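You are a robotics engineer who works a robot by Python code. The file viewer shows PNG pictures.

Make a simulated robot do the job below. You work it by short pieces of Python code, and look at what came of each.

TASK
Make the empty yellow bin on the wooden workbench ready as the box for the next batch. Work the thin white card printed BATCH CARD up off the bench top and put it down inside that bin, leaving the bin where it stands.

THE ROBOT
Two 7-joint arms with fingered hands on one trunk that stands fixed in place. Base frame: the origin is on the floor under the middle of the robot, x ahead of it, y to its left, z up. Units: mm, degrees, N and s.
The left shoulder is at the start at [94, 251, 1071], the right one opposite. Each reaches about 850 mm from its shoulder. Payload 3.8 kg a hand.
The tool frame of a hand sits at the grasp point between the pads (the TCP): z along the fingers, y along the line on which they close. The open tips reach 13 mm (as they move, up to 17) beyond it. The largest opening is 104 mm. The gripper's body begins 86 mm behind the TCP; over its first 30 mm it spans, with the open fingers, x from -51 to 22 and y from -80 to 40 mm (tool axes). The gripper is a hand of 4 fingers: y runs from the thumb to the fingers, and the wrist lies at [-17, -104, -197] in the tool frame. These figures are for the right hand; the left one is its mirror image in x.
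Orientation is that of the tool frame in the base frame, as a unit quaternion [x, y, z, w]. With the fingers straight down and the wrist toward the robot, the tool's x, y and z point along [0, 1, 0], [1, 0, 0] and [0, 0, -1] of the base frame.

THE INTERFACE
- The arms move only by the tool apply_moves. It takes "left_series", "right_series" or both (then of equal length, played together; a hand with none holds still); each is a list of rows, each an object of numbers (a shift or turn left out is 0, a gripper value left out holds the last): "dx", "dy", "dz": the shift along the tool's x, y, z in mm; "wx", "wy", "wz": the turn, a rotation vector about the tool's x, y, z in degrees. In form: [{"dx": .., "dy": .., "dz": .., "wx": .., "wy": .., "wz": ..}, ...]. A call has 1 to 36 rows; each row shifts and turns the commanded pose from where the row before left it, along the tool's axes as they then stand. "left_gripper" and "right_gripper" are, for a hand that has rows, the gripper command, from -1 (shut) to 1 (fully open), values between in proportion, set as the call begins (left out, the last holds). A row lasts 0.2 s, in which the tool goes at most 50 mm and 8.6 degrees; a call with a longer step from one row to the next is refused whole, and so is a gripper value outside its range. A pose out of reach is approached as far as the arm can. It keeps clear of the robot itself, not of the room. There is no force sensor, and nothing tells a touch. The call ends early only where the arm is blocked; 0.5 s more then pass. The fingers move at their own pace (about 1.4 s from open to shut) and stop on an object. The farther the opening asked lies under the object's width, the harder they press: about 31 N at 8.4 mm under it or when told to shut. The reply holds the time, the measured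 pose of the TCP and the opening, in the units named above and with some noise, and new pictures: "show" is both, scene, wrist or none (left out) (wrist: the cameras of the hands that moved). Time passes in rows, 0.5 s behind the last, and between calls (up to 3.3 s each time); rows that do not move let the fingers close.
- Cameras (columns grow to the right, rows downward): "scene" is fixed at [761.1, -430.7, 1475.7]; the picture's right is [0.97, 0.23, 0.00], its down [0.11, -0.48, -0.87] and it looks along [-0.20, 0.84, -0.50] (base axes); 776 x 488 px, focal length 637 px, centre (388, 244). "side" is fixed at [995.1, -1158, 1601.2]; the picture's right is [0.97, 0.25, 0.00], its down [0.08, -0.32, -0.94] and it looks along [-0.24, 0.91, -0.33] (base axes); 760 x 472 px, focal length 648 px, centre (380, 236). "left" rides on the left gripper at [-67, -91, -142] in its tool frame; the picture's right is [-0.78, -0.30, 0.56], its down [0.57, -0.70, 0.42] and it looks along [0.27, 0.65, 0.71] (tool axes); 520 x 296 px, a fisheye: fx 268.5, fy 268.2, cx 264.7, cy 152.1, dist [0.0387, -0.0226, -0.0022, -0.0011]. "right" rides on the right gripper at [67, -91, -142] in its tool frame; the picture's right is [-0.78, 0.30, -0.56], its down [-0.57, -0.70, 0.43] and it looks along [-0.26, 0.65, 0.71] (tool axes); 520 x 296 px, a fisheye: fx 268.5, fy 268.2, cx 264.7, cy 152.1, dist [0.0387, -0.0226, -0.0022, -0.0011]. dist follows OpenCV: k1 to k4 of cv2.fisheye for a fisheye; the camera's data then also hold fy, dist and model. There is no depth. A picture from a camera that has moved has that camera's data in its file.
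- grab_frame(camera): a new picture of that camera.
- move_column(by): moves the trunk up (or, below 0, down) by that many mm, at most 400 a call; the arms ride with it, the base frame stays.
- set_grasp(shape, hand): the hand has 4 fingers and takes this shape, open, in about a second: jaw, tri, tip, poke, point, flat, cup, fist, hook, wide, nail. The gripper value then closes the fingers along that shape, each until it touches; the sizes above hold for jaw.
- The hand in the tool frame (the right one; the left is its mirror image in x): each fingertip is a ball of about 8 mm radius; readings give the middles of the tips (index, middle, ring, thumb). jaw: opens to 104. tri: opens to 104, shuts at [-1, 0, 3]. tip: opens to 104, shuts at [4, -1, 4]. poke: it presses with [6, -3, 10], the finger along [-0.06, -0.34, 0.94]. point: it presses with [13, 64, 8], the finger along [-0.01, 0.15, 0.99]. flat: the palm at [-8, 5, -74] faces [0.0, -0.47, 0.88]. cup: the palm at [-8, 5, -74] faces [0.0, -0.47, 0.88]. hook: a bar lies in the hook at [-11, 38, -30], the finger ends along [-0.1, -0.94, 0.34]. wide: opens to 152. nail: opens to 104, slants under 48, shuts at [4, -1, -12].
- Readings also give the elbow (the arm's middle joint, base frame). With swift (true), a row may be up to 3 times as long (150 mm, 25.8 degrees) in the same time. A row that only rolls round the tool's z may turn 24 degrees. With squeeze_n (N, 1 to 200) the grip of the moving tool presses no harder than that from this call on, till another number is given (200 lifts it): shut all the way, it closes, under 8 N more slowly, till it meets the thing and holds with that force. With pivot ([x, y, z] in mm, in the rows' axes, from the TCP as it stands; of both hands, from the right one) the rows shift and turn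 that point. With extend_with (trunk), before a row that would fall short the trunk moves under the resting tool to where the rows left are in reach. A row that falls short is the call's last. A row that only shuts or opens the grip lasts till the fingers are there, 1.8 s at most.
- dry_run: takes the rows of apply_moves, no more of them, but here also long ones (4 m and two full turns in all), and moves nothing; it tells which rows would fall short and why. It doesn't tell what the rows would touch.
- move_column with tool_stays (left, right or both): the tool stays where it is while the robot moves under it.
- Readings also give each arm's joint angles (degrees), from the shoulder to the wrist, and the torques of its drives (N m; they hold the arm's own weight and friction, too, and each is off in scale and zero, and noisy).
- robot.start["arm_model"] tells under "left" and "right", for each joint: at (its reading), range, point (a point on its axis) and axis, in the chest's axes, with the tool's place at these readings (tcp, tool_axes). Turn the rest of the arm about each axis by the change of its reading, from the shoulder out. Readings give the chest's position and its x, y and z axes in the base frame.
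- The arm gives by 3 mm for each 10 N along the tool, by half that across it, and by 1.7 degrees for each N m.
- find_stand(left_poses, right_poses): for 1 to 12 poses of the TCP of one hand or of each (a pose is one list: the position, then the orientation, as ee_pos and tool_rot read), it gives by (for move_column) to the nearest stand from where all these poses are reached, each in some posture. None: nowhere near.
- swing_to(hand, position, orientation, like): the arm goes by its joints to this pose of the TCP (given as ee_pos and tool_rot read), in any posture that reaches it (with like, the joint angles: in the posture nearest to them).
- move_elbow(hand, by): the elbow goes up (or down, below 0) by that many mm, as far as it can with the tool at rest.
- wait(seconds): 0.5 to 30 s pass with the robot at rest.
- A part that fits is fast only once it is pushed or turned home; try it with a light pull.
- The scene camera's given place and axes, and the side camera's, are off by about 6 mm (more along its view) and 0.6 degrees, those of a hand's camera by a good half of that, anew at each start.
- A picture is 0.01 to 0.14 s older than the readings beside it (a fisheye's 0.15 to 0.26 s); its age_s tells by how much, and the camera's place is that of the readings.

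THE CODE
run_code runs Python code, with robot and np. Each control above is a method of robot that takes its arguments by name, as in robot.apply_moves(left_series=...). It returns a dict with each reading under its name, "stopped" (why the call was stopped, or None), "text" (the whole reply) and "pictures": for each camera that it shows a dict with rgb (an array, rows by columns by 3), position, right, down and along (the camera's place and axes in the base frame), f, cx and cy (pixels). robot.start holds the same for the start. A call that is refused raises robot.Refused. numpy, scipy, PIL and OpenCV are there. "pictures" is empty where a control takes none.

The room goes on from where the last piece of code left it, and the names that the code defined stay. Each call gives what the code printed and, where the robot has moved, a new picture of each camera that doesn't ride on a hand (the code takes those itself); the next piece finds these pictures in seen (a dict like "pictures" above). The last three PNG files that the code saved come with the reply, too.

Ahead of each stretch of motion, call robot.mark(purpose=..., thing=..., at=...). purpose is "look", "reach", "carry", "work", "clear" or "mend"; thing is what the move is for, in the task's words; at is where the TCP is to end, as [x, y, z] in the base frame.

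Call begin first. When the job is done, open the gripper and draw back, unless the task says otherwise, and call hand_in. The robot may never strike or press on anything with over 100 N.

Request:
begin()

```text
The code runs in /workdir/runs/start0.
t: 0.0
left_ee_pos: [395.9, 448.5, 1245.2]
left_tool_rot: [0.708, 0.707, -0.001, 0.0]
left_gripper_width: 103.7
left_shape: jaw
left_fingertips: [[-11.9, 59.2, 3.0], [10.3, 60.1, 3.9], [35.1, 59.3, -0.2], [0.2, -60.1, 0.7]]
left_joint angles: [158.5, 71.0, -82.9, 92.9, 98.5, -115.5, 24.2]
left_joint torques: [6.98, -9.35, 3.65, -1.14, -0.28, 0.8, 0.01]
left_elbow: [158.0, 544.5, 1185.5]
right_ee_pos: [503.8, -2.3, 1210.4]
right_tool_rot: [0.707, 0.707, -0.001, 0.0]
right_gripper_width: 103.7
right_shape: jaw
right_fingertips: [[12.6, 59.5, 3.2], [-11.2, 59.4, 4.1], [-35.1, 58.8, -0.2], [0.7, -60.1, 1.2]]
right_joint angles: [134.1, 9.2, -67.8, 81.9, -97.8, 110.5, -109.5]
right_joint torques: [14.29, 0.53, 4.2, -1.31, -1.05, -0.39, -0.06]
right_elbow: [358.8, -275.2, 1256.3]
trunk travel left (down, up): [-225.0, 531.0]
chest position: [77.4, 0.5, 1074.6]
chest axes: [[0.9797, 0.0001, -0.2006], [-0.0004, 1.0, -0.0014], [0.2006, 0.0015, 0.9797]]
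at 0 s; pictures: scene, side
```

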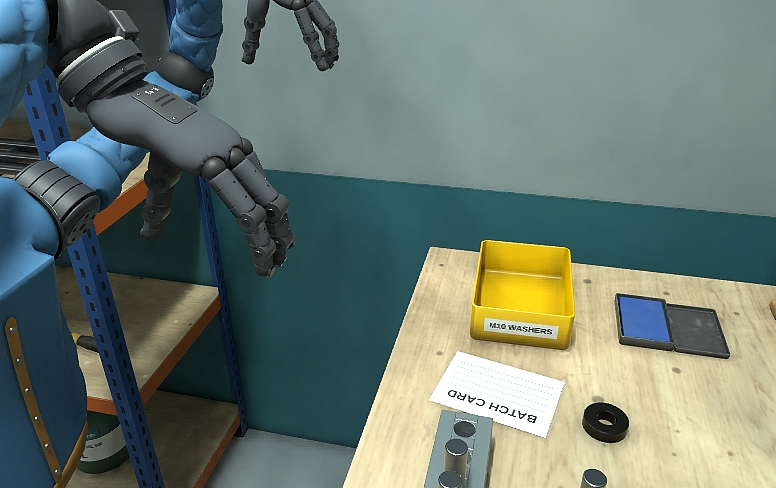

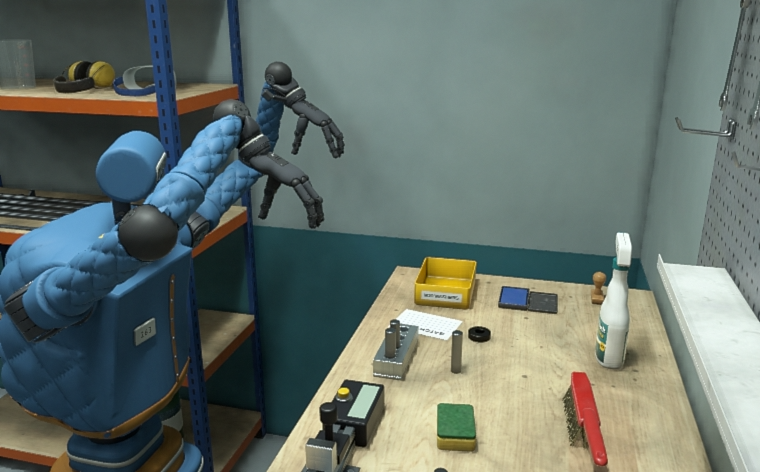

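```python
from PIL import Image
import json
print(robot.start.keys())
print(robot.start['text'])
print(json.dumps(robot.start['arm_model'],default=str))
P={}
for c in ['scene','side','left','right']:
    r=robot.grab_frame(camera=c)
    P[c]=r['pictures'][c]
    print(c,{k:v for k,v in P[c].items() if k!='rgb'})
def save(p,name,box=None,s=1):
    im=Image.fromarray(np.asarray(p['rgb'] if isinstance(p,dict) else p).astype(np.uint8))
    if box: im=im.crop(box)
    im=im.resize((int(im.width*s),int(im.height*s)),Image.LANCZOS)
    im.save(name)
save(P['scene'],'a.png',(380,220,776,488),3.5)
save(P['side'],'b.png',(330,240,630,420),4.5)
im=Image.new('RGB',(1040,1184))
im.paste(Image.fromarray(P['left']['rgb']).resize((1040,592),Image.LANCZOS),(0,0))
im.paste(Image.fromarray(P['right']['rgb']).resize((1040,592),Image.LANCZOS),(0,592))
im.save('c.png')
```

```text
dict_keys(['stopped', 'text', 't', 'left_ee_pos', 'left_tool_rot', 'left_gripper_width', 'left_shape', 'left_fingertips', 'left_joint angles', 'left_joint torques', 'left_elbow', 'right_ee_pos', 'right_tool_rot', 'right_gripper_width', 'right_shape', 'right_fingertips', 'right_joint angles', 'right_joint torques', 'right_elbow', 'trunk travel left (down, up)', 'chest position', 'chest axes', 'pictures', 'arm_model'])
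t: 0.0
left_ee_pos: [395.9, 448.5, 1245.2]
left_tool_rot: [0.708, 0.707, -0.001, 0.0]
left_gripper_width: 103.7
left_shape: jaw
left_fingertips: [[-11.9, 59.2, 3.0], [10.3, 60.1, 3.9], [35.1, 59.3, -0.2], [0.2, -60.1, 0.7]]
left_joint angles: [158.5, 71.0, -82.9, 92.9, 98.5, -115.5, 24.2]
left_joint torques: [6.98, -9.35, 3.65, -1.14, -0.28, 0.8, 0.01]
left_elbow: [158.0, 544.5, 1185.5]
right_ee_pos: [503.8, -2.3, 1210.4]
right_tool_rot: [0.707, 0.707, -0.001, 0.0]
right_gripper_width: 103.7
right_shape: jaw
right_fingertips: [[12.6, 59.5, 3.2], [-11.2, 59.4, 4.1], [-35.1, 58.8, -0.2], [0.7, -60.1, 1.2]]
right_joint angles: [134.1, 9.2, -67.8, 81.9, -97.8, 110.5, -109.5]
right_joint torques: [14.29, 0.53, 4.2, -1.31, -1.05, -0.39, -0.06]
right_elbow: [358.8, -275.2, 1256.3]
trunk travel left (down, up): [-225.0, 531.0]
chest position: [77.4, 0.5, 1074.6]
chest axes: [[0.9797, 0.0001, -0.2006], [-0.0004, 1.0, -0.0014], [0.2006, 0.0015, 0.9797]]
{"left": {"at": [158.45, 71.02, -82.86, 92.93, 98.46, -115.52, 24.24], "range": [[-66.0, 170.0], [-23.0, 147.0], [-147.0, 147.0], [2.0, 144.0], [-164.0, 164.0], [-115.0, 115.0], [-172.0, 172.0]], "point": [[15.9, 180.1, 0.6], [15.9, 249.1, 0.7], [27.3, 340.5, 30.1], [60.6, 544.3, 125.9], [85.4, 536.3, 222.2], [129.8, 461.1, 404.8], [171.1, 461.2, 368.5]], "axis": [[0.0003, -1.0, -0.0014], [-0.9314, -0.0008, 0.3639], [-0.1181, -0.9453, -0.3042], [0.967, -0.0398, -0.2517], [-0.2195, 0.3718, -0.902], [-0.2702, -0.9115, -0.3099], [-0.7514, -0.0016, 0.6599]], "slides": [false, false, false, false, false, false, false], "tcp": [271.9, 444.7, 233.5], "tool_axes": [[-0.0007, 1.0, 0.0016], [0.9792, 0.0003, 0.203], [0.203, 0.0017, -0.9792]]}, "right": {"at": [134.08, 9.16, -67.8, 81.94, -97.77, 110.53, -109.48], "range": [[-66.0, 170.0], [-23.0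, 147.0], [-147.0, 147.0], [2.0, 144.0], [-164.0, 164.0], [-115.0, 115.0], [-172.0, 172.0]], "point": [[16.0, -183.2, 0.1], [16.0, -252.2, 0.0], [84.4, -267.7, 66.6], [239.2, -276.7, 233.2], [255.0, -201.2, 296.4], [243.3, -22.7, 391.0], [284.6, -22.6, 354.7]], "axis": [[0.0003, -1.0, -0.0014], [0.6983, 0.0012, -0.7158], [0.7068, -0.16, 0.6891], [-0.6895, -0.3741, 0.6202], [-0.0579, 0.882, 0.4676], [-0.6221, 0.3344, -0.7079], [0.7515, 0.0015, -0.6597]], "slides": [false, false, false, false, false, false, false], "tcp": [385.5, -5.6, 219.8], "tool_axes": [[-0.0005, 1.0, 0.0017], [0.9792, 0.0002, 0.2031], [0.2031, 0.0017, -0.9791]]}}
scene {'position': array([ 761.1, -430.7, 1475.7]), 'right': array([0.9737, 0.2276, 0.    ]), 'down': array([ 0.1134, -0.485 , -0.8671]), 'along': array([-0.1974,  0.8444, -0.4981]), 'f': 637.4, 'cx': 388.0, 'cy': 244.0, 'age_s': 0.093}
side {'position': array([  995.1, -1158. ,  1601.2]), 'right': array([0.9672, 0.2542, 0.    ]), 'down': array([ 0.0835, -0.3178, -0.9445]), 'along': array([-0.24  ,  0.9135, -0.3286]), 'f': 648.4, 'cx': 380.0, 'cy': 236.0, 'age_s': 0.128}
left {'position': array([ 303.9,  381. , 1388.1]), 'right': array([-0.2964, -0.7775, -0.5548]), 'down': array([-0.7027,  0.5709, -0.4246]), 'along': array([ 0.6468,  0.264 , -0.7156]), 'f': 268.5, 'cx': 264.7, 'cy': 152.1, 'fy': 268.2, 'dist': array([ 0.0387, -0.0226, -0.0022, -0.0011]), 'model': 'fisheye', 'age_s': 0.254}
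right {'position': array([ 413.5,   66. , 1351. ]), 'right': array([ 0.2982, -0.774 ,  0.5586]), 'down': array([-0.7015, -0.5745, -0.4216]), 'along': array([ 0.6473, -0.266 , -0.7143]), 'f': 268.5, 'cx': 264.7, 'cy': 152.1, 'fy': 268.2, 'dist': array([ 0.0387, -0.0226, -0.0022, -0.0011]), 'model': 'fisheye', 'age_s': 0.229}
at 0 s; pictures: a.png, b.png, c.png
```

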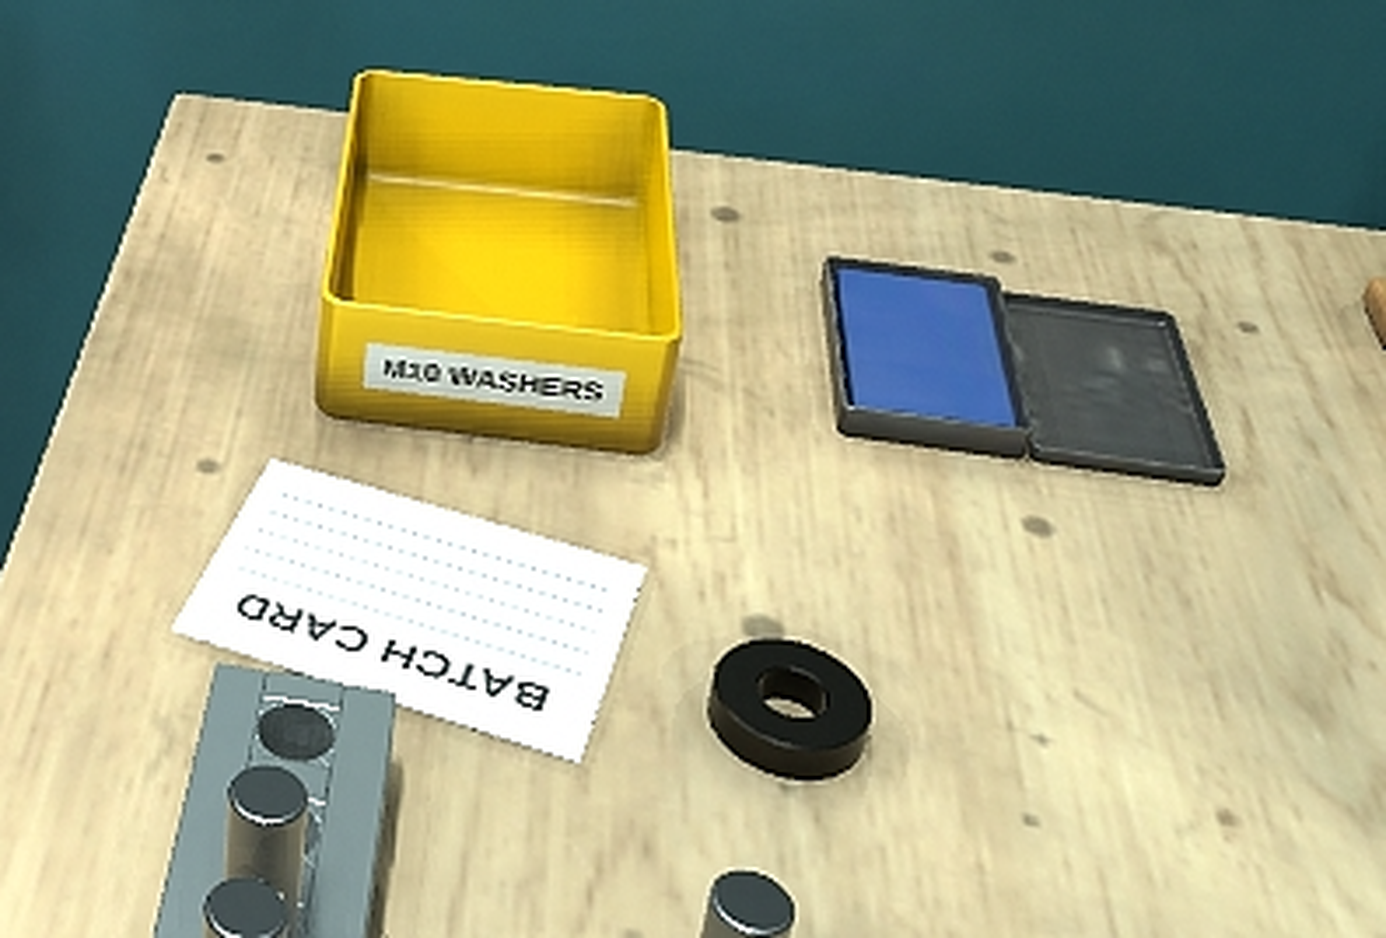

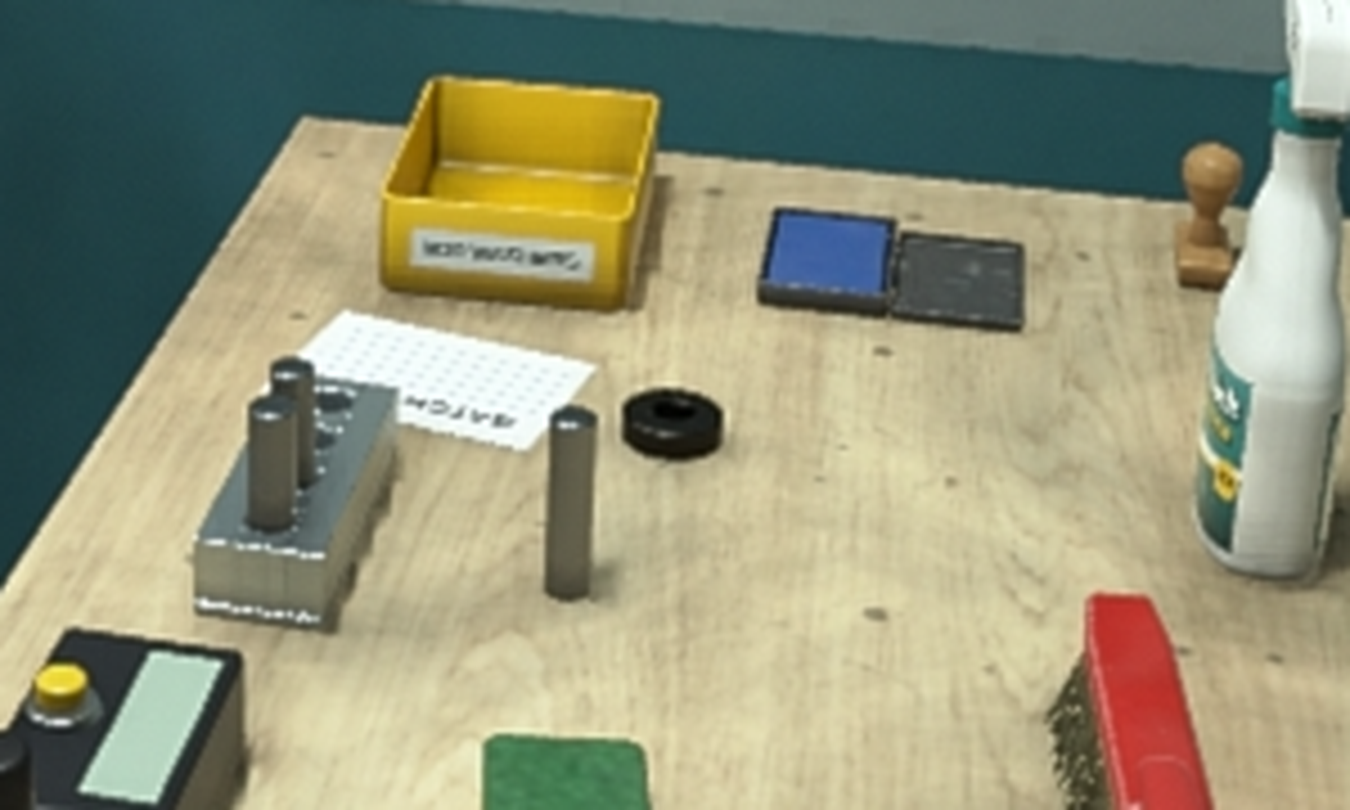

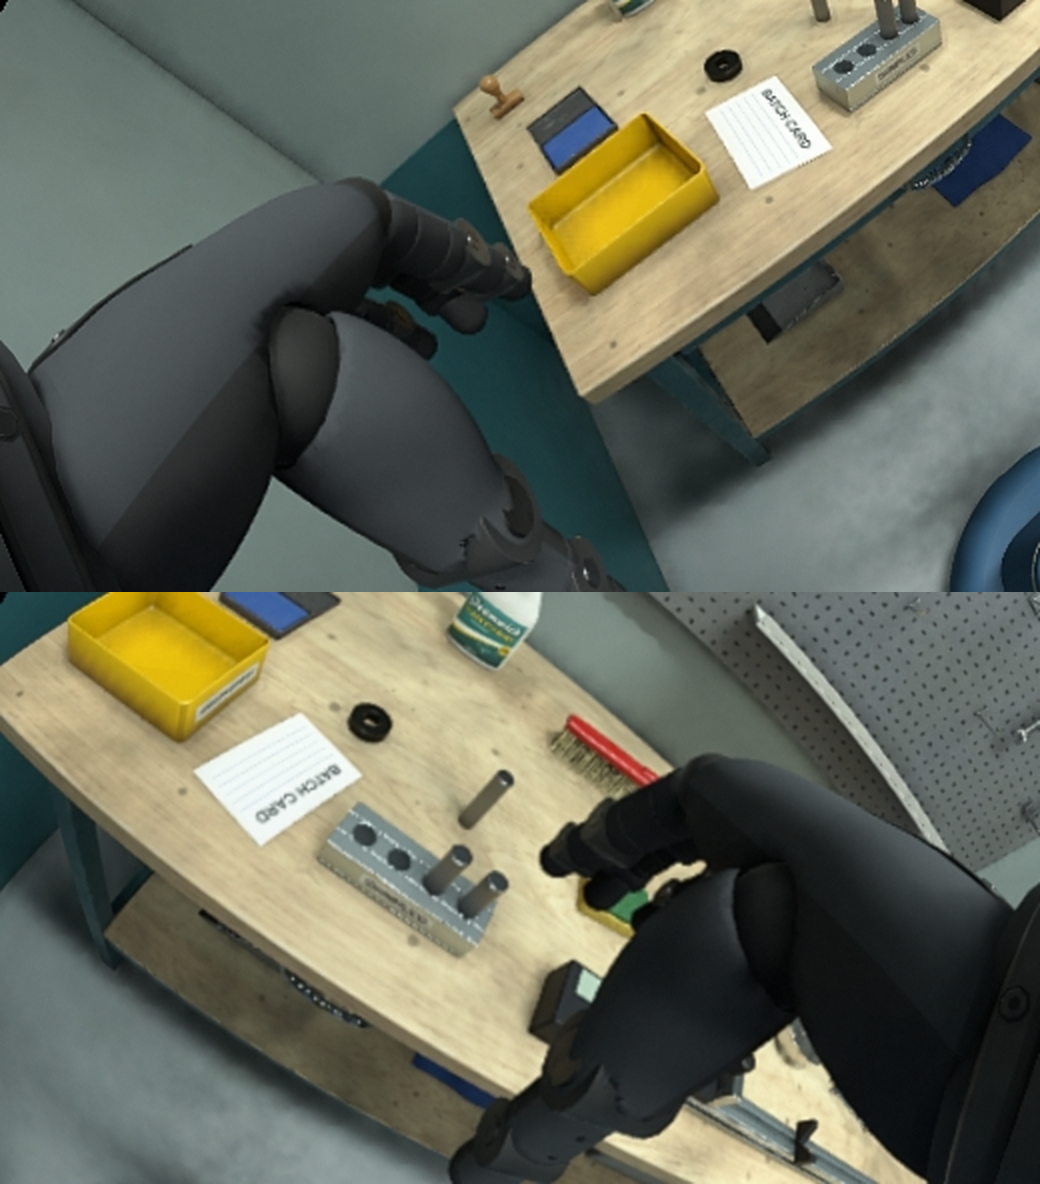

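```python
import cv2
from scipy.spatial.transform import Rotation as Rot
from scipy.optimize import least_squares
np.set_printoptions(precision=1,suppress=True,linewidth=150)
def axes(p): return np.array([p['right'],p['down'],p['along']],float)
def ray(p,uv):
    u,v=uv
    if p.get('model')=='fisheye':
        x=(u-p['cx'])/p['f']; y=(v-p['cy'])/p['fy']
        td=np.hypot(x,y); t=td; k=p['dist']
        for i in range(20):
            t=td/(1+k[0]*t**2+k[1]*t**4+k[2]*t**6+k[3]*t**8)
        d=np.array([np.sin(t)*x/td,np.sin(t)*y/td,np.cos(t)])
    else:
        d=np.array([(u-p['cx'])/p['f'],(v-p['cy'])/p['f'],1.])
    d=axes(p).T@d
    return np.array(p['position'],float),d/np.linalg.norm(d)
def proj(p,X):
    c=axes(p)@(np.array(X,float)-p['position'])
    if p.get('model')=='fisheye':
        r=np.hypot(c[0],c[1]); t=np.arctan2(r,c[2]); k=p['dist']
        td=t*(1+k[0]*t**2+k[1]*t**4+k[2]*t**6+k[3]*t**8)
        return np.array([p['cx']+p['f']*td*c[0]/r,p['cy']+p['fy']*td*c[1]/r])
    return np.array([p['cx']+p['f']*c[0]/c[2],p['cy']+p['f']*c[1]/c[2]])
def onz(p,uv,z):
    o,d=ray(p,uv); return o+d*(z-o[2])/d[2]
def tri(obs):
    A=np.zeros((3,3));b=np.zeros(3)
    for p,uv in obs:
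        o,d=ray(p,uv); M=np.eye(3)-np.outer(d,d); A+=M; b+=M@o
    X=np.linalg.solve(A,b)
    return X,[np.round(proj(p,X)-uv,1) for p,uv in obs]
sc=lambda x,y:(380+x/3.5-.5,220+y/3.5-.5)
sd=lambda x,y:(330+x/4.5-.5,240+y/4.5-.5)
lf=lambda x,y:(x/2-.5,y/2-.5)
rt=lambda x,y:(x/2-.5,(y-592)/2-.5)
pts={'c_nl':dict(scene=sc(270,459),side=sd(345,310),left=lf(752,190),right=rt(194,771)),
'c_fl':dict(scene=sc(648,567),side=sd(598,366),left=lf(706,113),right=rt(302,713)),
'c_fr':dict(scene=sc(581,762),side=sd(527,450),left=lf(777,76),right=rt(361,775)),
'c_nr':dict(scene=sc(172,630),left=lf(831,148),right=rt(261,844)),
'bench_corner':dict(scene=sc(176,95),side=sd(303,117),left=lf(586,394)),
'knot1':dict(scene=sc(208,466),side=sd(297,315),left=lf(769,200),right=rt(183,792)),
'knot2':dict(scene=sc(215,157),side=sd(326,154),left=lf(613,344),right=rt(20,693)),
'bin_nr':dict(scene=sc(325,297),side=sd(385,195),left=lf(706,169),right=rt(183,704)),
'bin_fr':dict(scene=sc(678,338),side=sd(630,216),left=lf(645,113),right=rt(268,640)),
'bin_nl':dict(scene=sc(358,72),side=sd(432,77),left=lf(572,277),right=rt(68,619)),
'bin_fl':dict(scene=sc(662,98),side=sd(658,95),left=lf(529,209)),
'blk_nl':dict(scene=sc(218,665),left=lf(846,90),right=rt(329,840)),
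'blk_fl':dict(scene=sc(394,692),side=sd(398,388),left=lf(815,68),right=rt(358,802)),
'pin1':dict(scene=sc(268,793),side=sd(292,366),right=rt(462,853)),
'pin2':dict(scene=sc(245,905),side=sd(272,405),right=rt(498,881)),
'pin3':dict(scene=sc(753,897),side=sd(574,415),right=rt(506,777)),
}
for k,v in pts.items():
    X,e=tri([(P[c],uv) for c,uv in v.items()])
    print(k,X,e)
```

```text
c_nl [689.6 265.8 904.7] [array([-4.7,  0.7]), array([0.7, 0.4]), array([-2.4, -0.9]), array([0.7, 0.5])]
c_fl [835.  234.4 905.4] [array([-5.4,  0.8]), array([ 1.5, -0. ]), array([-1.7, -0.5]), array([0.8, 0.7])]
c_fr [812.6 131.7 906. ] [array([-5.8,  0.1]), array([ 1., -0.]), array([-2.5, -0. ]), array([1.8, 1.4])]
c_nr [670.3 163.4 904.2] [array([-3.5,  0.7]), array([-2.5, -0.5]), array([0.9, 0.9])]
bench_corner [600.4 546.3 899.9] [array([-5.1,  1.4]), array([0.9, 0.8]), array([-3., -2.])]
knot1 [665.3 258.6 902.2] [array([-5.2,  0.7]), array([1.1, 0.3]), array([-2.1, -0.8]), array([0.6, 0.3])]
knot2 [630.2 491.4 900.8] [array([-4.8,  0.9]), array([1.6, 0.2]), array([-1.6, -1. ]), array([0.2, 0.1])]
bin_nr [703.8 300.2 961.4] [array([-4.7,  0.9]), array([0.7, 0.1]), array([-2.7, -0.4]), array([1.4, 0.8])]
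bin_fr [839.3 305.2 961.7] [array([-5.1,  0.1]), array([1.1, 0.1]), array([-2.1,  0. ]), array([1.8, 1.1])]
bin_nl [696.3 485.3 960.4] [array([-4.9,  1. ]), array([1.3, 0.5]), array([-2.6, -1.6]), array([0.1, 0.8])]
bin_fl [834.1 492.8 959.3] [array([-5.3,  1.6]), array([1.6, 0.6]), array([-1.7, -1.4])]
blk_nl [693.6 110.8 942.1] [array([-4.,  1.]), array([-2.7, -0.5]), array([0.9, 0.9])]
blk_fl [749.5 111.1 942.4] [array([-5.7,  1. ]), array([ 0.5, -0.1]), array([-3.1, -0.3]), array([1.6, 1.3])]
pin1 [ 723.     9.3 1000.7] [array([-2.8, -1. ]), array([ 2. , -0.2]), array([0.1, 1. ])]
pin2 [ 722.6  -30.7 1000.8] [array([-2.8, -0.3]), array([ 1.6, -0.1]), array([0.1, 0.4])]
pin3 [852.4   9.4 993.3] [array([-3.7, -0.9]), array([ 2.1, -0.4]), array([0.2, 0.8])]
at 0 s; pictures: none, as the robot has not moved
```

```python
from PIL import ImageDraw
S=robot.start
def pose(r,h='left'):
    return np.array(r[h+'_ee_pos'],float),Rot.from_quat(r[h+'_tool_rot']).as_matrix()
def tips(r,h='left'):
    p,R=pose(r,h); return np.array([p+R@np.array(t) for t in r[h+'_fingertips']])
def avg(c,n=6):
    ps=[robot.grab_frame(camera=c)['pictures'][c] for i in range(n)]
    q=dict(ps[0]); q['rgb']=np.mean([p['rgb'].astype(float) for p in ps],0).round().astype(np.uint8)
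    for k in ['position','right','down','along']: q[k]=np.mean([p[k] for p in ps],0)
    return q
for c in P: P[c]=avg(c)
def view(p,box,s,pts3=(),circ=(),lines=(),gamma=1):
    a=p['rgb']
    if gamma!=1: a=(255*(a/255.)**gamma).astype(np.uint8)
    im=Image.fromarray(a).crop(box); im=im.resize((int(im.width*s),int(im.height*s)),Image.BICUBIC)
    d=ImageDraw.Draw(im)
    f=lambda X:(proj(p,X)+.5-np.array(box[:2]))*s
    for X in pts3:
        u,v=f(X); d.line([u-5,v,u+5,v],fill='red'); d.line([u,v-5,u,v+5],fill='red')
    for X,r in circ:
        u,v=f(X); rr=r*p['f']/np.linalg.norm(X-p['position'])*s
        d.ellipse([u-rr,v-rr,u+rr,v+rr],outline='red')
    for A,B in lines:
        d.line([tuple(f(np.array(A)+(np.array(B)-np.array(A))*t)) for t in np.linspace(0,1,12)],fill='red')
    return im
T=list(tips(S,'left'))+list(tips(S,'right'))
view(P['scene'],(120,0,360,290),4.5,circ=[(t,8) for t in T],gamma=.6).save('a.png')
view(P['side'],(230,80,370,240),7,circ=[(t,8) for t in T],gamma=.6).save('b.png')
view(P['left'],(150,80,400,296),4.5,circ=[(t,8) for t in T[:4]],gamma=.6).save('c.png')
```

```text
at 0 s; pictures: a.png, b.png, c.png
```

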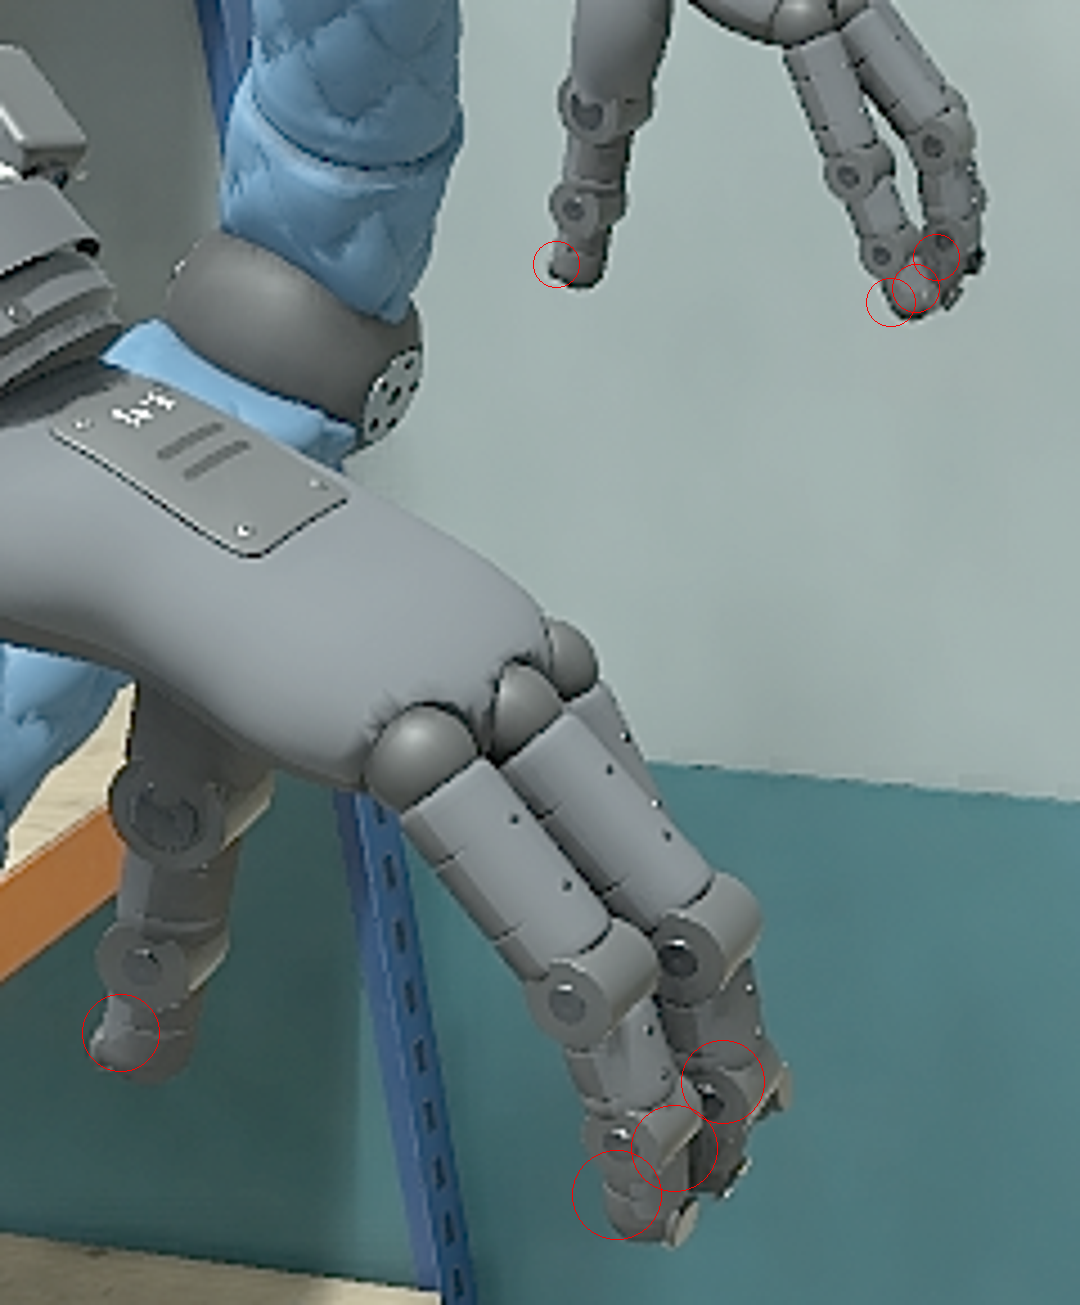

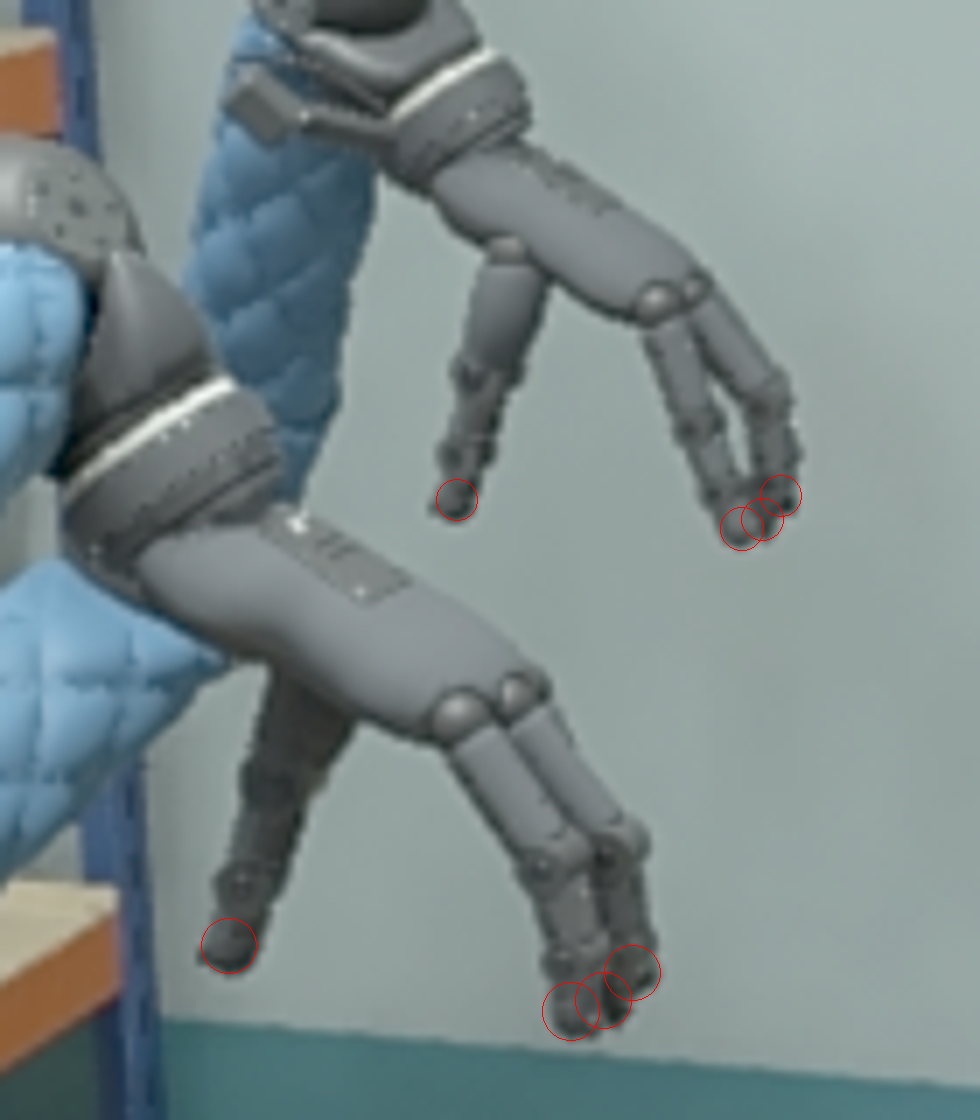

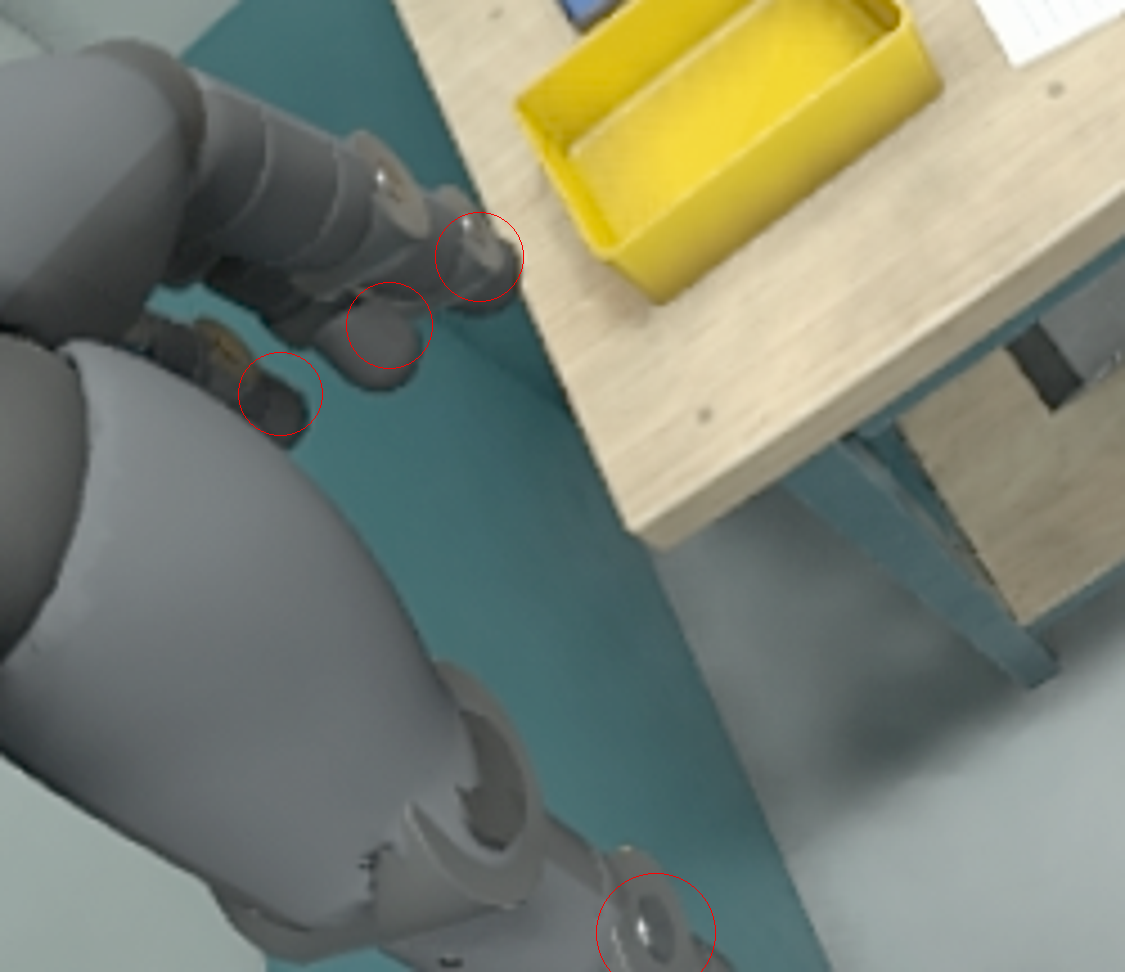

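```python
from scipy.ndimage import map_coordinates
def edge_pts(img,A,B,n=25,w=3.0,t0=.1,t1=.9):
    A=np.array(A,float);B=np.array(B,float); d=(B-A)/np.linalg.norm(B-A); nn=np.array([-d[1],d[0]])
    out=[]
    s=np.linspace(-w,w,int(w*10)+1)
    for t in np.linspace(t0,t1,n):
        c=A+(B-A)*t
        q=c[None]+s[:,None]*nn[None]
        v=map_coordinates(img,[q[:,1],q[:,0]],order=3,mode='nearest')
        g=np.abs(np.gradient(v)); k=np.argmax(g)
        lo,hi=max(0,k-5),min(len(s),k+6)
        out.append(c+nn*np.sum(s[lo:hi]*g[lo:hi]**2)/np.sum(g[lo:hi]**2))
    return np.array(out)
def quad(p,cs,rng=None):
    img=p['rgb'][...,2].astype(float); N=[]
    for i in range(4):
        t0,t1=(rng or {}).get(i,(.1,.9))
        e=edge_pts(img,cs[i],cs[(i+1)%4],t0=t0,t1=t1)
        D=np.array([ray(p,x)[1] for x in e]); keep=np.ones(len(D),bool)
        for it in range(3):
            n=np.linalg.svd(D[keep])[2][-1]; r=np.abs(D@n)*p['f']; keep=r<max(.35,2*np.median(r))
        N.append(n)
    out=[]
    for i in range(4):
        d=np.cross(N[i-1],N[i]); d*=np.sign(d@ray(p,cs[i])[1])
        out.append(proj(p,p['position']+d/np.linalg.norm(d)*500))
    return out
names=['c_nl','c_fl','c_fr','c_nr']
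for c in ['scene','left','right']:
    q=quad(P[c],[pts[n][c] for n in names],rng={2:(.05,.4)} if c=='scene' else None)
    for n,x in zip(names,q):
        print(c,n,np.array(pts[n][c]),x); 
        if not(c=='scene' and n=='c_nr'): pts[n][c]=tuple(x)
# blob centres for knots
def blob(p,uv,r=4):
    g=p['rgb'].astype(float).mean(2); u,v=int(round(uv[0])),int(round(uv[1]))
    w=g[v-r:v+r+1,u-r:u+r+1]; d=np.clip(np.median(w)-w-0.3*(np.median(w)-w.min()),0,None)
    yy,xx=np.mgrid[-r:r+1,-r:r+1]; return (u+(d*xx).sum()/d.sum(),v+(d*yy).sum()/d.sum())
pts['knot3']=dict(scene=sc(725,213),side=sd(714,191))
pts['knot4']=dict(scene=sc(1037,525),side=sd(882,351))
pts['knot5']=dict(left=lf(925,68),right=rt(413,940))
for k in pts:
    if k.startswith('knot'):
        for c in pts[k]: pts[k][c]=blob(P[c],pts[k][c])
known=[('scene',T[3],(120+580/4.5-.5,264/4.5-.5)),('scene',T[0],(120+912/4.5-.5,296/4.5-.5)),
('scene',T[7],(120+152/4.5-.5,1044/4.5-.5)),('scene',T[6],(120+648/4.5-.5,1202/4.5-.5)),
('side',T[3],(230+456/7-.5,80+499/7-.5)),('side',T[7],(230+229/7-.5,80+945/7-.5)),('side',T[6],(230+572/7-.5,80+1011/7-.5)),('side',T[0],(230+738/7-.5,80+524/7-.5)),
('left',T[1],(150+381/4.5-.5,80+349/4.5-.5))]
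cams=['scene','side','left','right']
def corr(p,x):
    q=dict(p); A=axes(p); q['position']=np.array(p['position'])+A.T@x[:3]
    A2=(A.T@Rot.from_rotvec(np.radians(x[3:6])).as_matrix()).T
    q['right'],q['down'],q['along']=A2; return q
PIC={c:(c,P[c]) for c in cams}
def BA(verbose=True):
    keys=list(pts); X0=[tri([(PIC[c][1],uv) for c,uv in pts[k].items()])[0] for k in keys]
    def res(x):
        cc={c:x[6*i:6*i+6] for i,c in enumerate(cams)}; zb=x[24]; X=dict(zip(keys,x[25:].reshape(-1,3)))
        Q={n:corr(p,cc[c]) for n,(c,p) in PIC.items()}
        r=[]
        for c in cams:
            s=np.array([4,4,7,.4,.4,.4]) if c in('scene','side') else np.array([2.2,2.2,3.5,.25,.25,.25])
            r+=list(cc[c]/s)
        for k in keys:
            sg=.35 if k.startswith(('c_','knot')) else 1.0
            for c,uv in pts[k].items(): r+=list((proj(Q[c],X[k])-uv)/(sg*(1.6 if c=='side' else 1)))
            if k.startswith(('knot','bench')): r.append((X[k][2]-zb)/.2)
            if k.startswith('c_'): r.append((X[k][2]-zb-.5)/.3)
        for c,Xk,uv in known: r+=list((proj(Q[c],Xk)-uv)/1.5)
        return np.array(r)
    s=least_squares(res,np.r_[np.zeros(24),902,np.ravel(X0)],loss='soft_l1')
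    x=s.x; cov=np.linalg.inv(s.jac.T@s.jac); sdv=np.sqrt(np.diag(cov))
    CC={c:x[6*i:6*i+6] for i,c in enumerate(cams)}; X=dict(zip(keys,x[25:].reshape(-1,3)))
    if verbose:
        print('cost',s.cost,len(s.fun),'zb',x[24],sdv[24])
        for c in cams: print(c,np.round(CC[c],2).tolist())
        for i,k in enumerate(keys): print(k,X[k],sdv[25+3*i:28+3*i])
    return CC,X,x[24]
CC,X,zb=BA()
for i in range(4): print(np.linalg.norm(X[names[i]]-X[names[(i+1)%4]]))
Q={c:corr(P[c],CC[c]) for c in cams}
def ortho(p,z,x0=540,x1=900,y0=-60,y1=580,s=2):
    xs=np.arange(x1,x0,-1/s); ys=np.arange(y1,y0,-1/s)
    G=np.stack(np.broadcast_arrays(xs[:,None],ys[None,:],z),-1)
    c=(G-p['position'])@axes(p).T
    if p.get('model')=='fisheye':
        r=np.hypot(c[...,0],c[...,1]); t=np.arctan2(r,c[...,2]); k=p['dist']
        td=t*(1+k[0]*t**2+k[1]*t**4+k[2]*t**6+k[3]*t**8); u=p['cx']+p['f']*td*c[...,0]/r; v=p['cy']+p['fy']*td*c[...,1]/r
    else: u=p['cx']+p['f']*c[...,0]/c[...,2]; v=p['cy']+p['f']*c[...,1]/c[...,2]
    im=Image.fromarray(cv2.remap(p['rgb'],u.astype(np.float32),v.astype(np.float32),cv2.INTER_CUBIC)); d=ImageDraw.Draw(im)
    for x in range(int(np.ceil(x0/50)*50),x1,50):
        for y in range(int(np.ceil(y0/50)*50),y1,50):
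            a,b=(y1-y)*s,(x1-x)*s; d.line([a-4,b,a+4,b],fill='red'); d.line([a,b-4,a,b+4],fill='red')
            if x%100==0 and y%100==0: d.text((a+4,b+2),f'{x},{y}',fill='red')
    return im
for c,n in zip(['scene','left','right'],'abc'): ortho(Q[c],zb).save(n+'.png')
```

```text
scene c_nl [456.6 350.6] [457.  350.3]
scene c_fl [564.6 381.5] [564.1 381.6]
scene c_fr [545.5 437.2] [545.2 437.4]
scene c_nr [428.6 399.5] [428.1 399.5]
left c_nl [375.5  94.5] [375.   94.6]
left c_fl [352.5  56. ] [351.8  55.8]
left c_fr [388.   37.5] [387.   37.3]
left c_nr [415.   73.5] [416.   73.6]
right c_nl [96.5 89. ] [96.1 88.9]
right c_fl [150.5  60. ] [150.1  59.7]
right c_fr [180.  91.] [181.1  91.3]
right c_nr [130.  125.5] [129.8 126.7]
cost 20.928886843024532 178 zb 902.8889902919927 1.8746339040193676
scene [0.17, -2.05, 1.32, -0.15, -0.59, 0.26]
side [-0.44, 0.73, -1.62, 0.03, 0.02, 0.02]
left [0.46, -3.54, 10.96, -0.03, -0.06, 0.43]
right [-0.6, 0.6, 2.11, -0.34, -0.22, 0.18]
c_nl [686.7 267.6 903.5] [1.6 1.7 1.9]
c_fl [831.6 236.4 903.5] [2.  1.9 1.9]
c_fr [810.2 133.4 903.5] [1.9 1.8 1.9]
c_nr [665.4 164.2 903.4] [1.5 1.6 1.9]
bench_corner [597.6 541.9 902.9] [2.2 3.  1.9]
knot1 [662.3 259.1 902.8] [1.5 1.7 1.9]
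knot2 [627.4 488.2 902.8] [1.6 2.2 1.9]
bin_nr [700.4 300.4 961.3] [1.9 2.2 2.2]
bin_fr [835.9 305.4 960.3] [2.2 2.9 2.6]
bin_nl [693.3 482.2 961.7] [2.1 3.3 2.7]
bin_fl [830.4 491.4 959.6] [2.6 4.  3. ]
blk_nl [689.6 112.8 941.1] [1.8 2.1 2.3]
blk_fl [746.9 114.2 940.2] [1.9 2.1 2.3]
pin1 [718.8   9.3 999.4] [1.7 2.1 2.2]
pin2 [718.3 -30.1 999.7] [1.7 2.1 2.2]
pin3 [848.5   9.9 991.4] [2.1 2.5 2.5]
knot3 [867.5 489.6 902.9] [2.2 3.  1.9]
knot4 [976.6 293.5 902.9] [2.6 2.7 1.9]
knot5 [681.   -6.6 902.9] [2.  2.  1.9]
148.21793521945347
105.18062352005786
148.0760721542338
105.60913462946758
at 0 s; pictures: a.png, b.png, c.png
```

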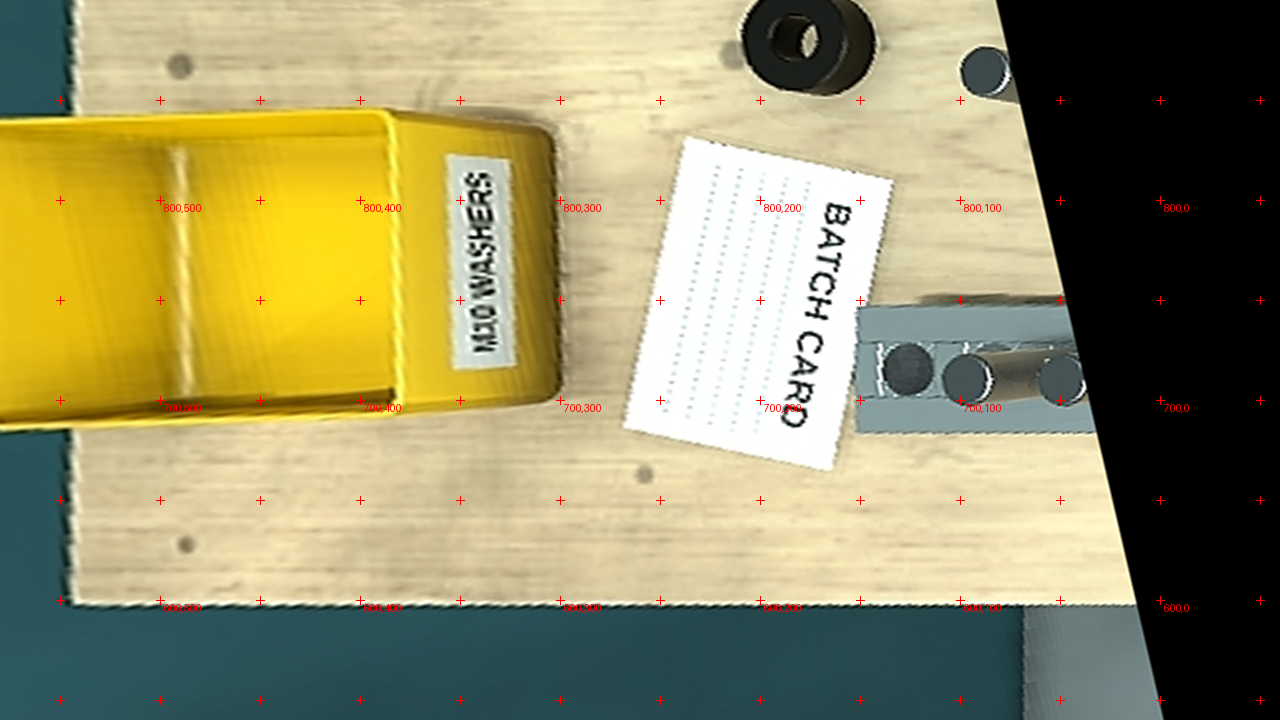

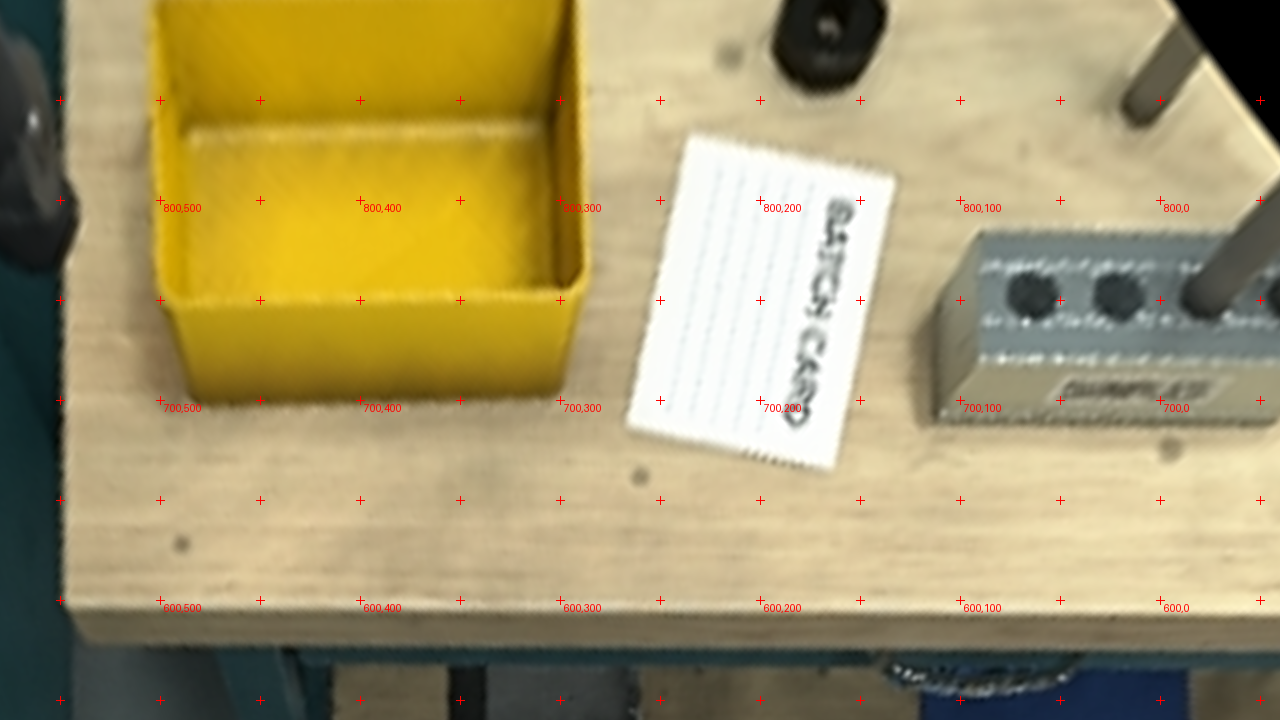

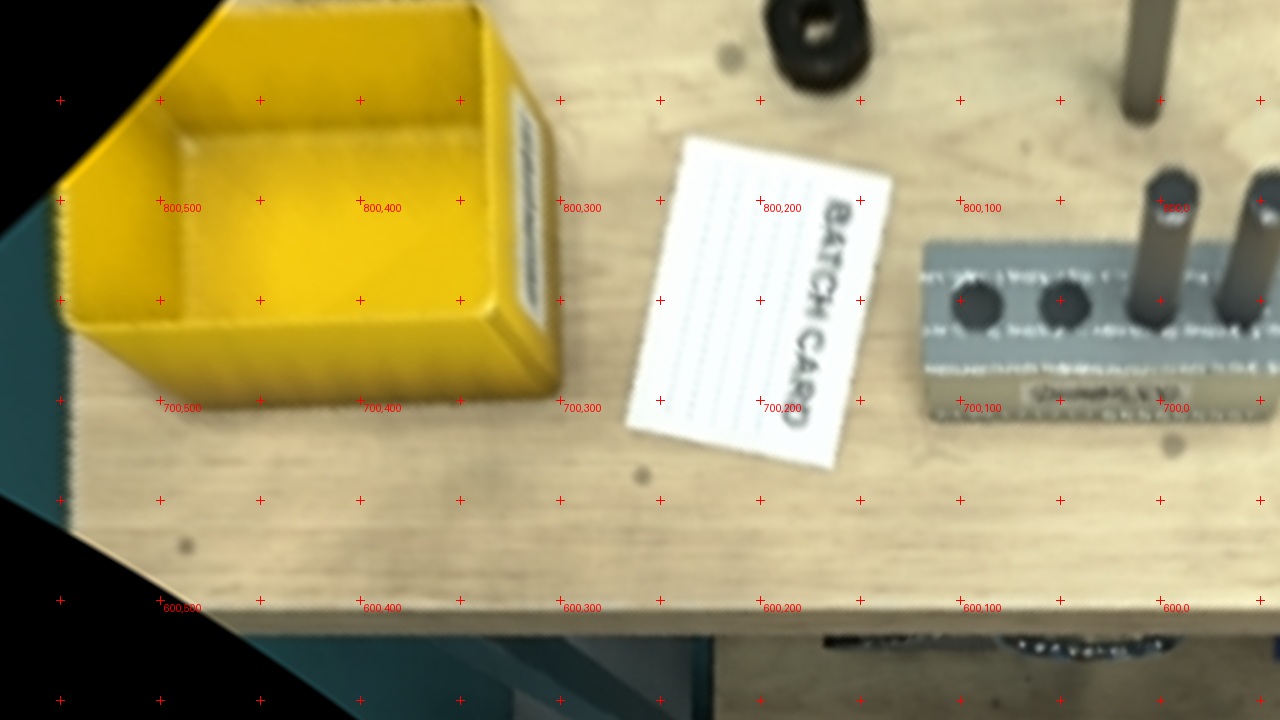

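```python
def RH(h,th,roll=0):
    h,t=np.radians([h,th])
    z=np.array([np.cos(h)*np.cos(t),np.sin(h)*np.cos(t),-np.sin(t)]); y=np.array([np.cos(h)*np.sin(t),np.sin(h)*np.sin(t),np.cos(t)])
    return np.column_stack([np.cross(y,z),y,z])@Rot.from_rotvec([0,np.radians(roll),0]).as_matrix()
def rows_of(p,R,poses):
    out=[]
    for p2,R2 in poses:
        p2=np.array(p2,float); d=R.T@(p2-p); w=np.degrees(Rot.from_matrix(R.T@R2).as_rotvec())
        out.append(dict(zip(['dx','dy','dz','wx','wy','wz'],[float(round(v,3)) for v in np.r_[d,w]]))); p,R=p2,R2
    return out
p0,R0=pose(S)
cands={
'plus':[((745,215,960),RH(-45,90)),((760,205,914),RH(-45,90)),((625,205,914),RH(-5,90)),((560,230,960),RH(-25,55)),((520,245,915),RH(-45,10)),((550,212,904),RH(-45,5)),((560,230,1000),RH(-30,15)),((740,360,1060),RH(10,55)),((775,360,985),RH(10,60))],
'minus':[((745,205,960),RH(0,90)),((760,205,914),RH(0,90)),((625,205,914),RH(-75,90)),((560,215,960),RH(-40,55)),((520,205,915),RH(-5,10)),((570,200,904),RH(-5,5)),((570,230,1000),RH(-5,15)),((740,390,1060),RH(2,55)),((775,395,985),RH(2,60))]}
for k,c in cands.items():
    r=robot.dry_run(left_series=rows_of(p0,R0,c)); print(k,r['text'],'\n',r.keys())
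```

```text
plus left hand would fall short: row 5 (row 5: joint 7 at its end (1 is at the shoulder); short by 16.0 mm and 13.0 degrees; another posture of the arm reaches the last pose; with extend_with the robot looks for a place from which the rows are in reach)
left fingertips at the last pose, as now bent (base frame): [[828.0, 357.0, 1014.0], [825.0, 380.0, 1013.0], [819.0, 403.0, 1017.0], [723.0, 350.0, 956.0]] 
 dict_keys(['stopped', 'text', 'left hand would fall short', 'left fingertips at the last pose, as now bent (base frame)', 'pictures'])
minus every row is in reach
left fingertips at the last pose, as now bent (base frame): [[827.0, 384.0, 1014.0], [827.0, 407.0, 1013.0], [825.0, 431.0, 1017.0], [723.0, 393.0, 956.0]] 
 dict_keys(['stopped', 'text', 'every row is in reach', 'left fingertips at the last pose, as now bent (base frame)', 'pictures'])
at 0 s; pictures: scene, side
```

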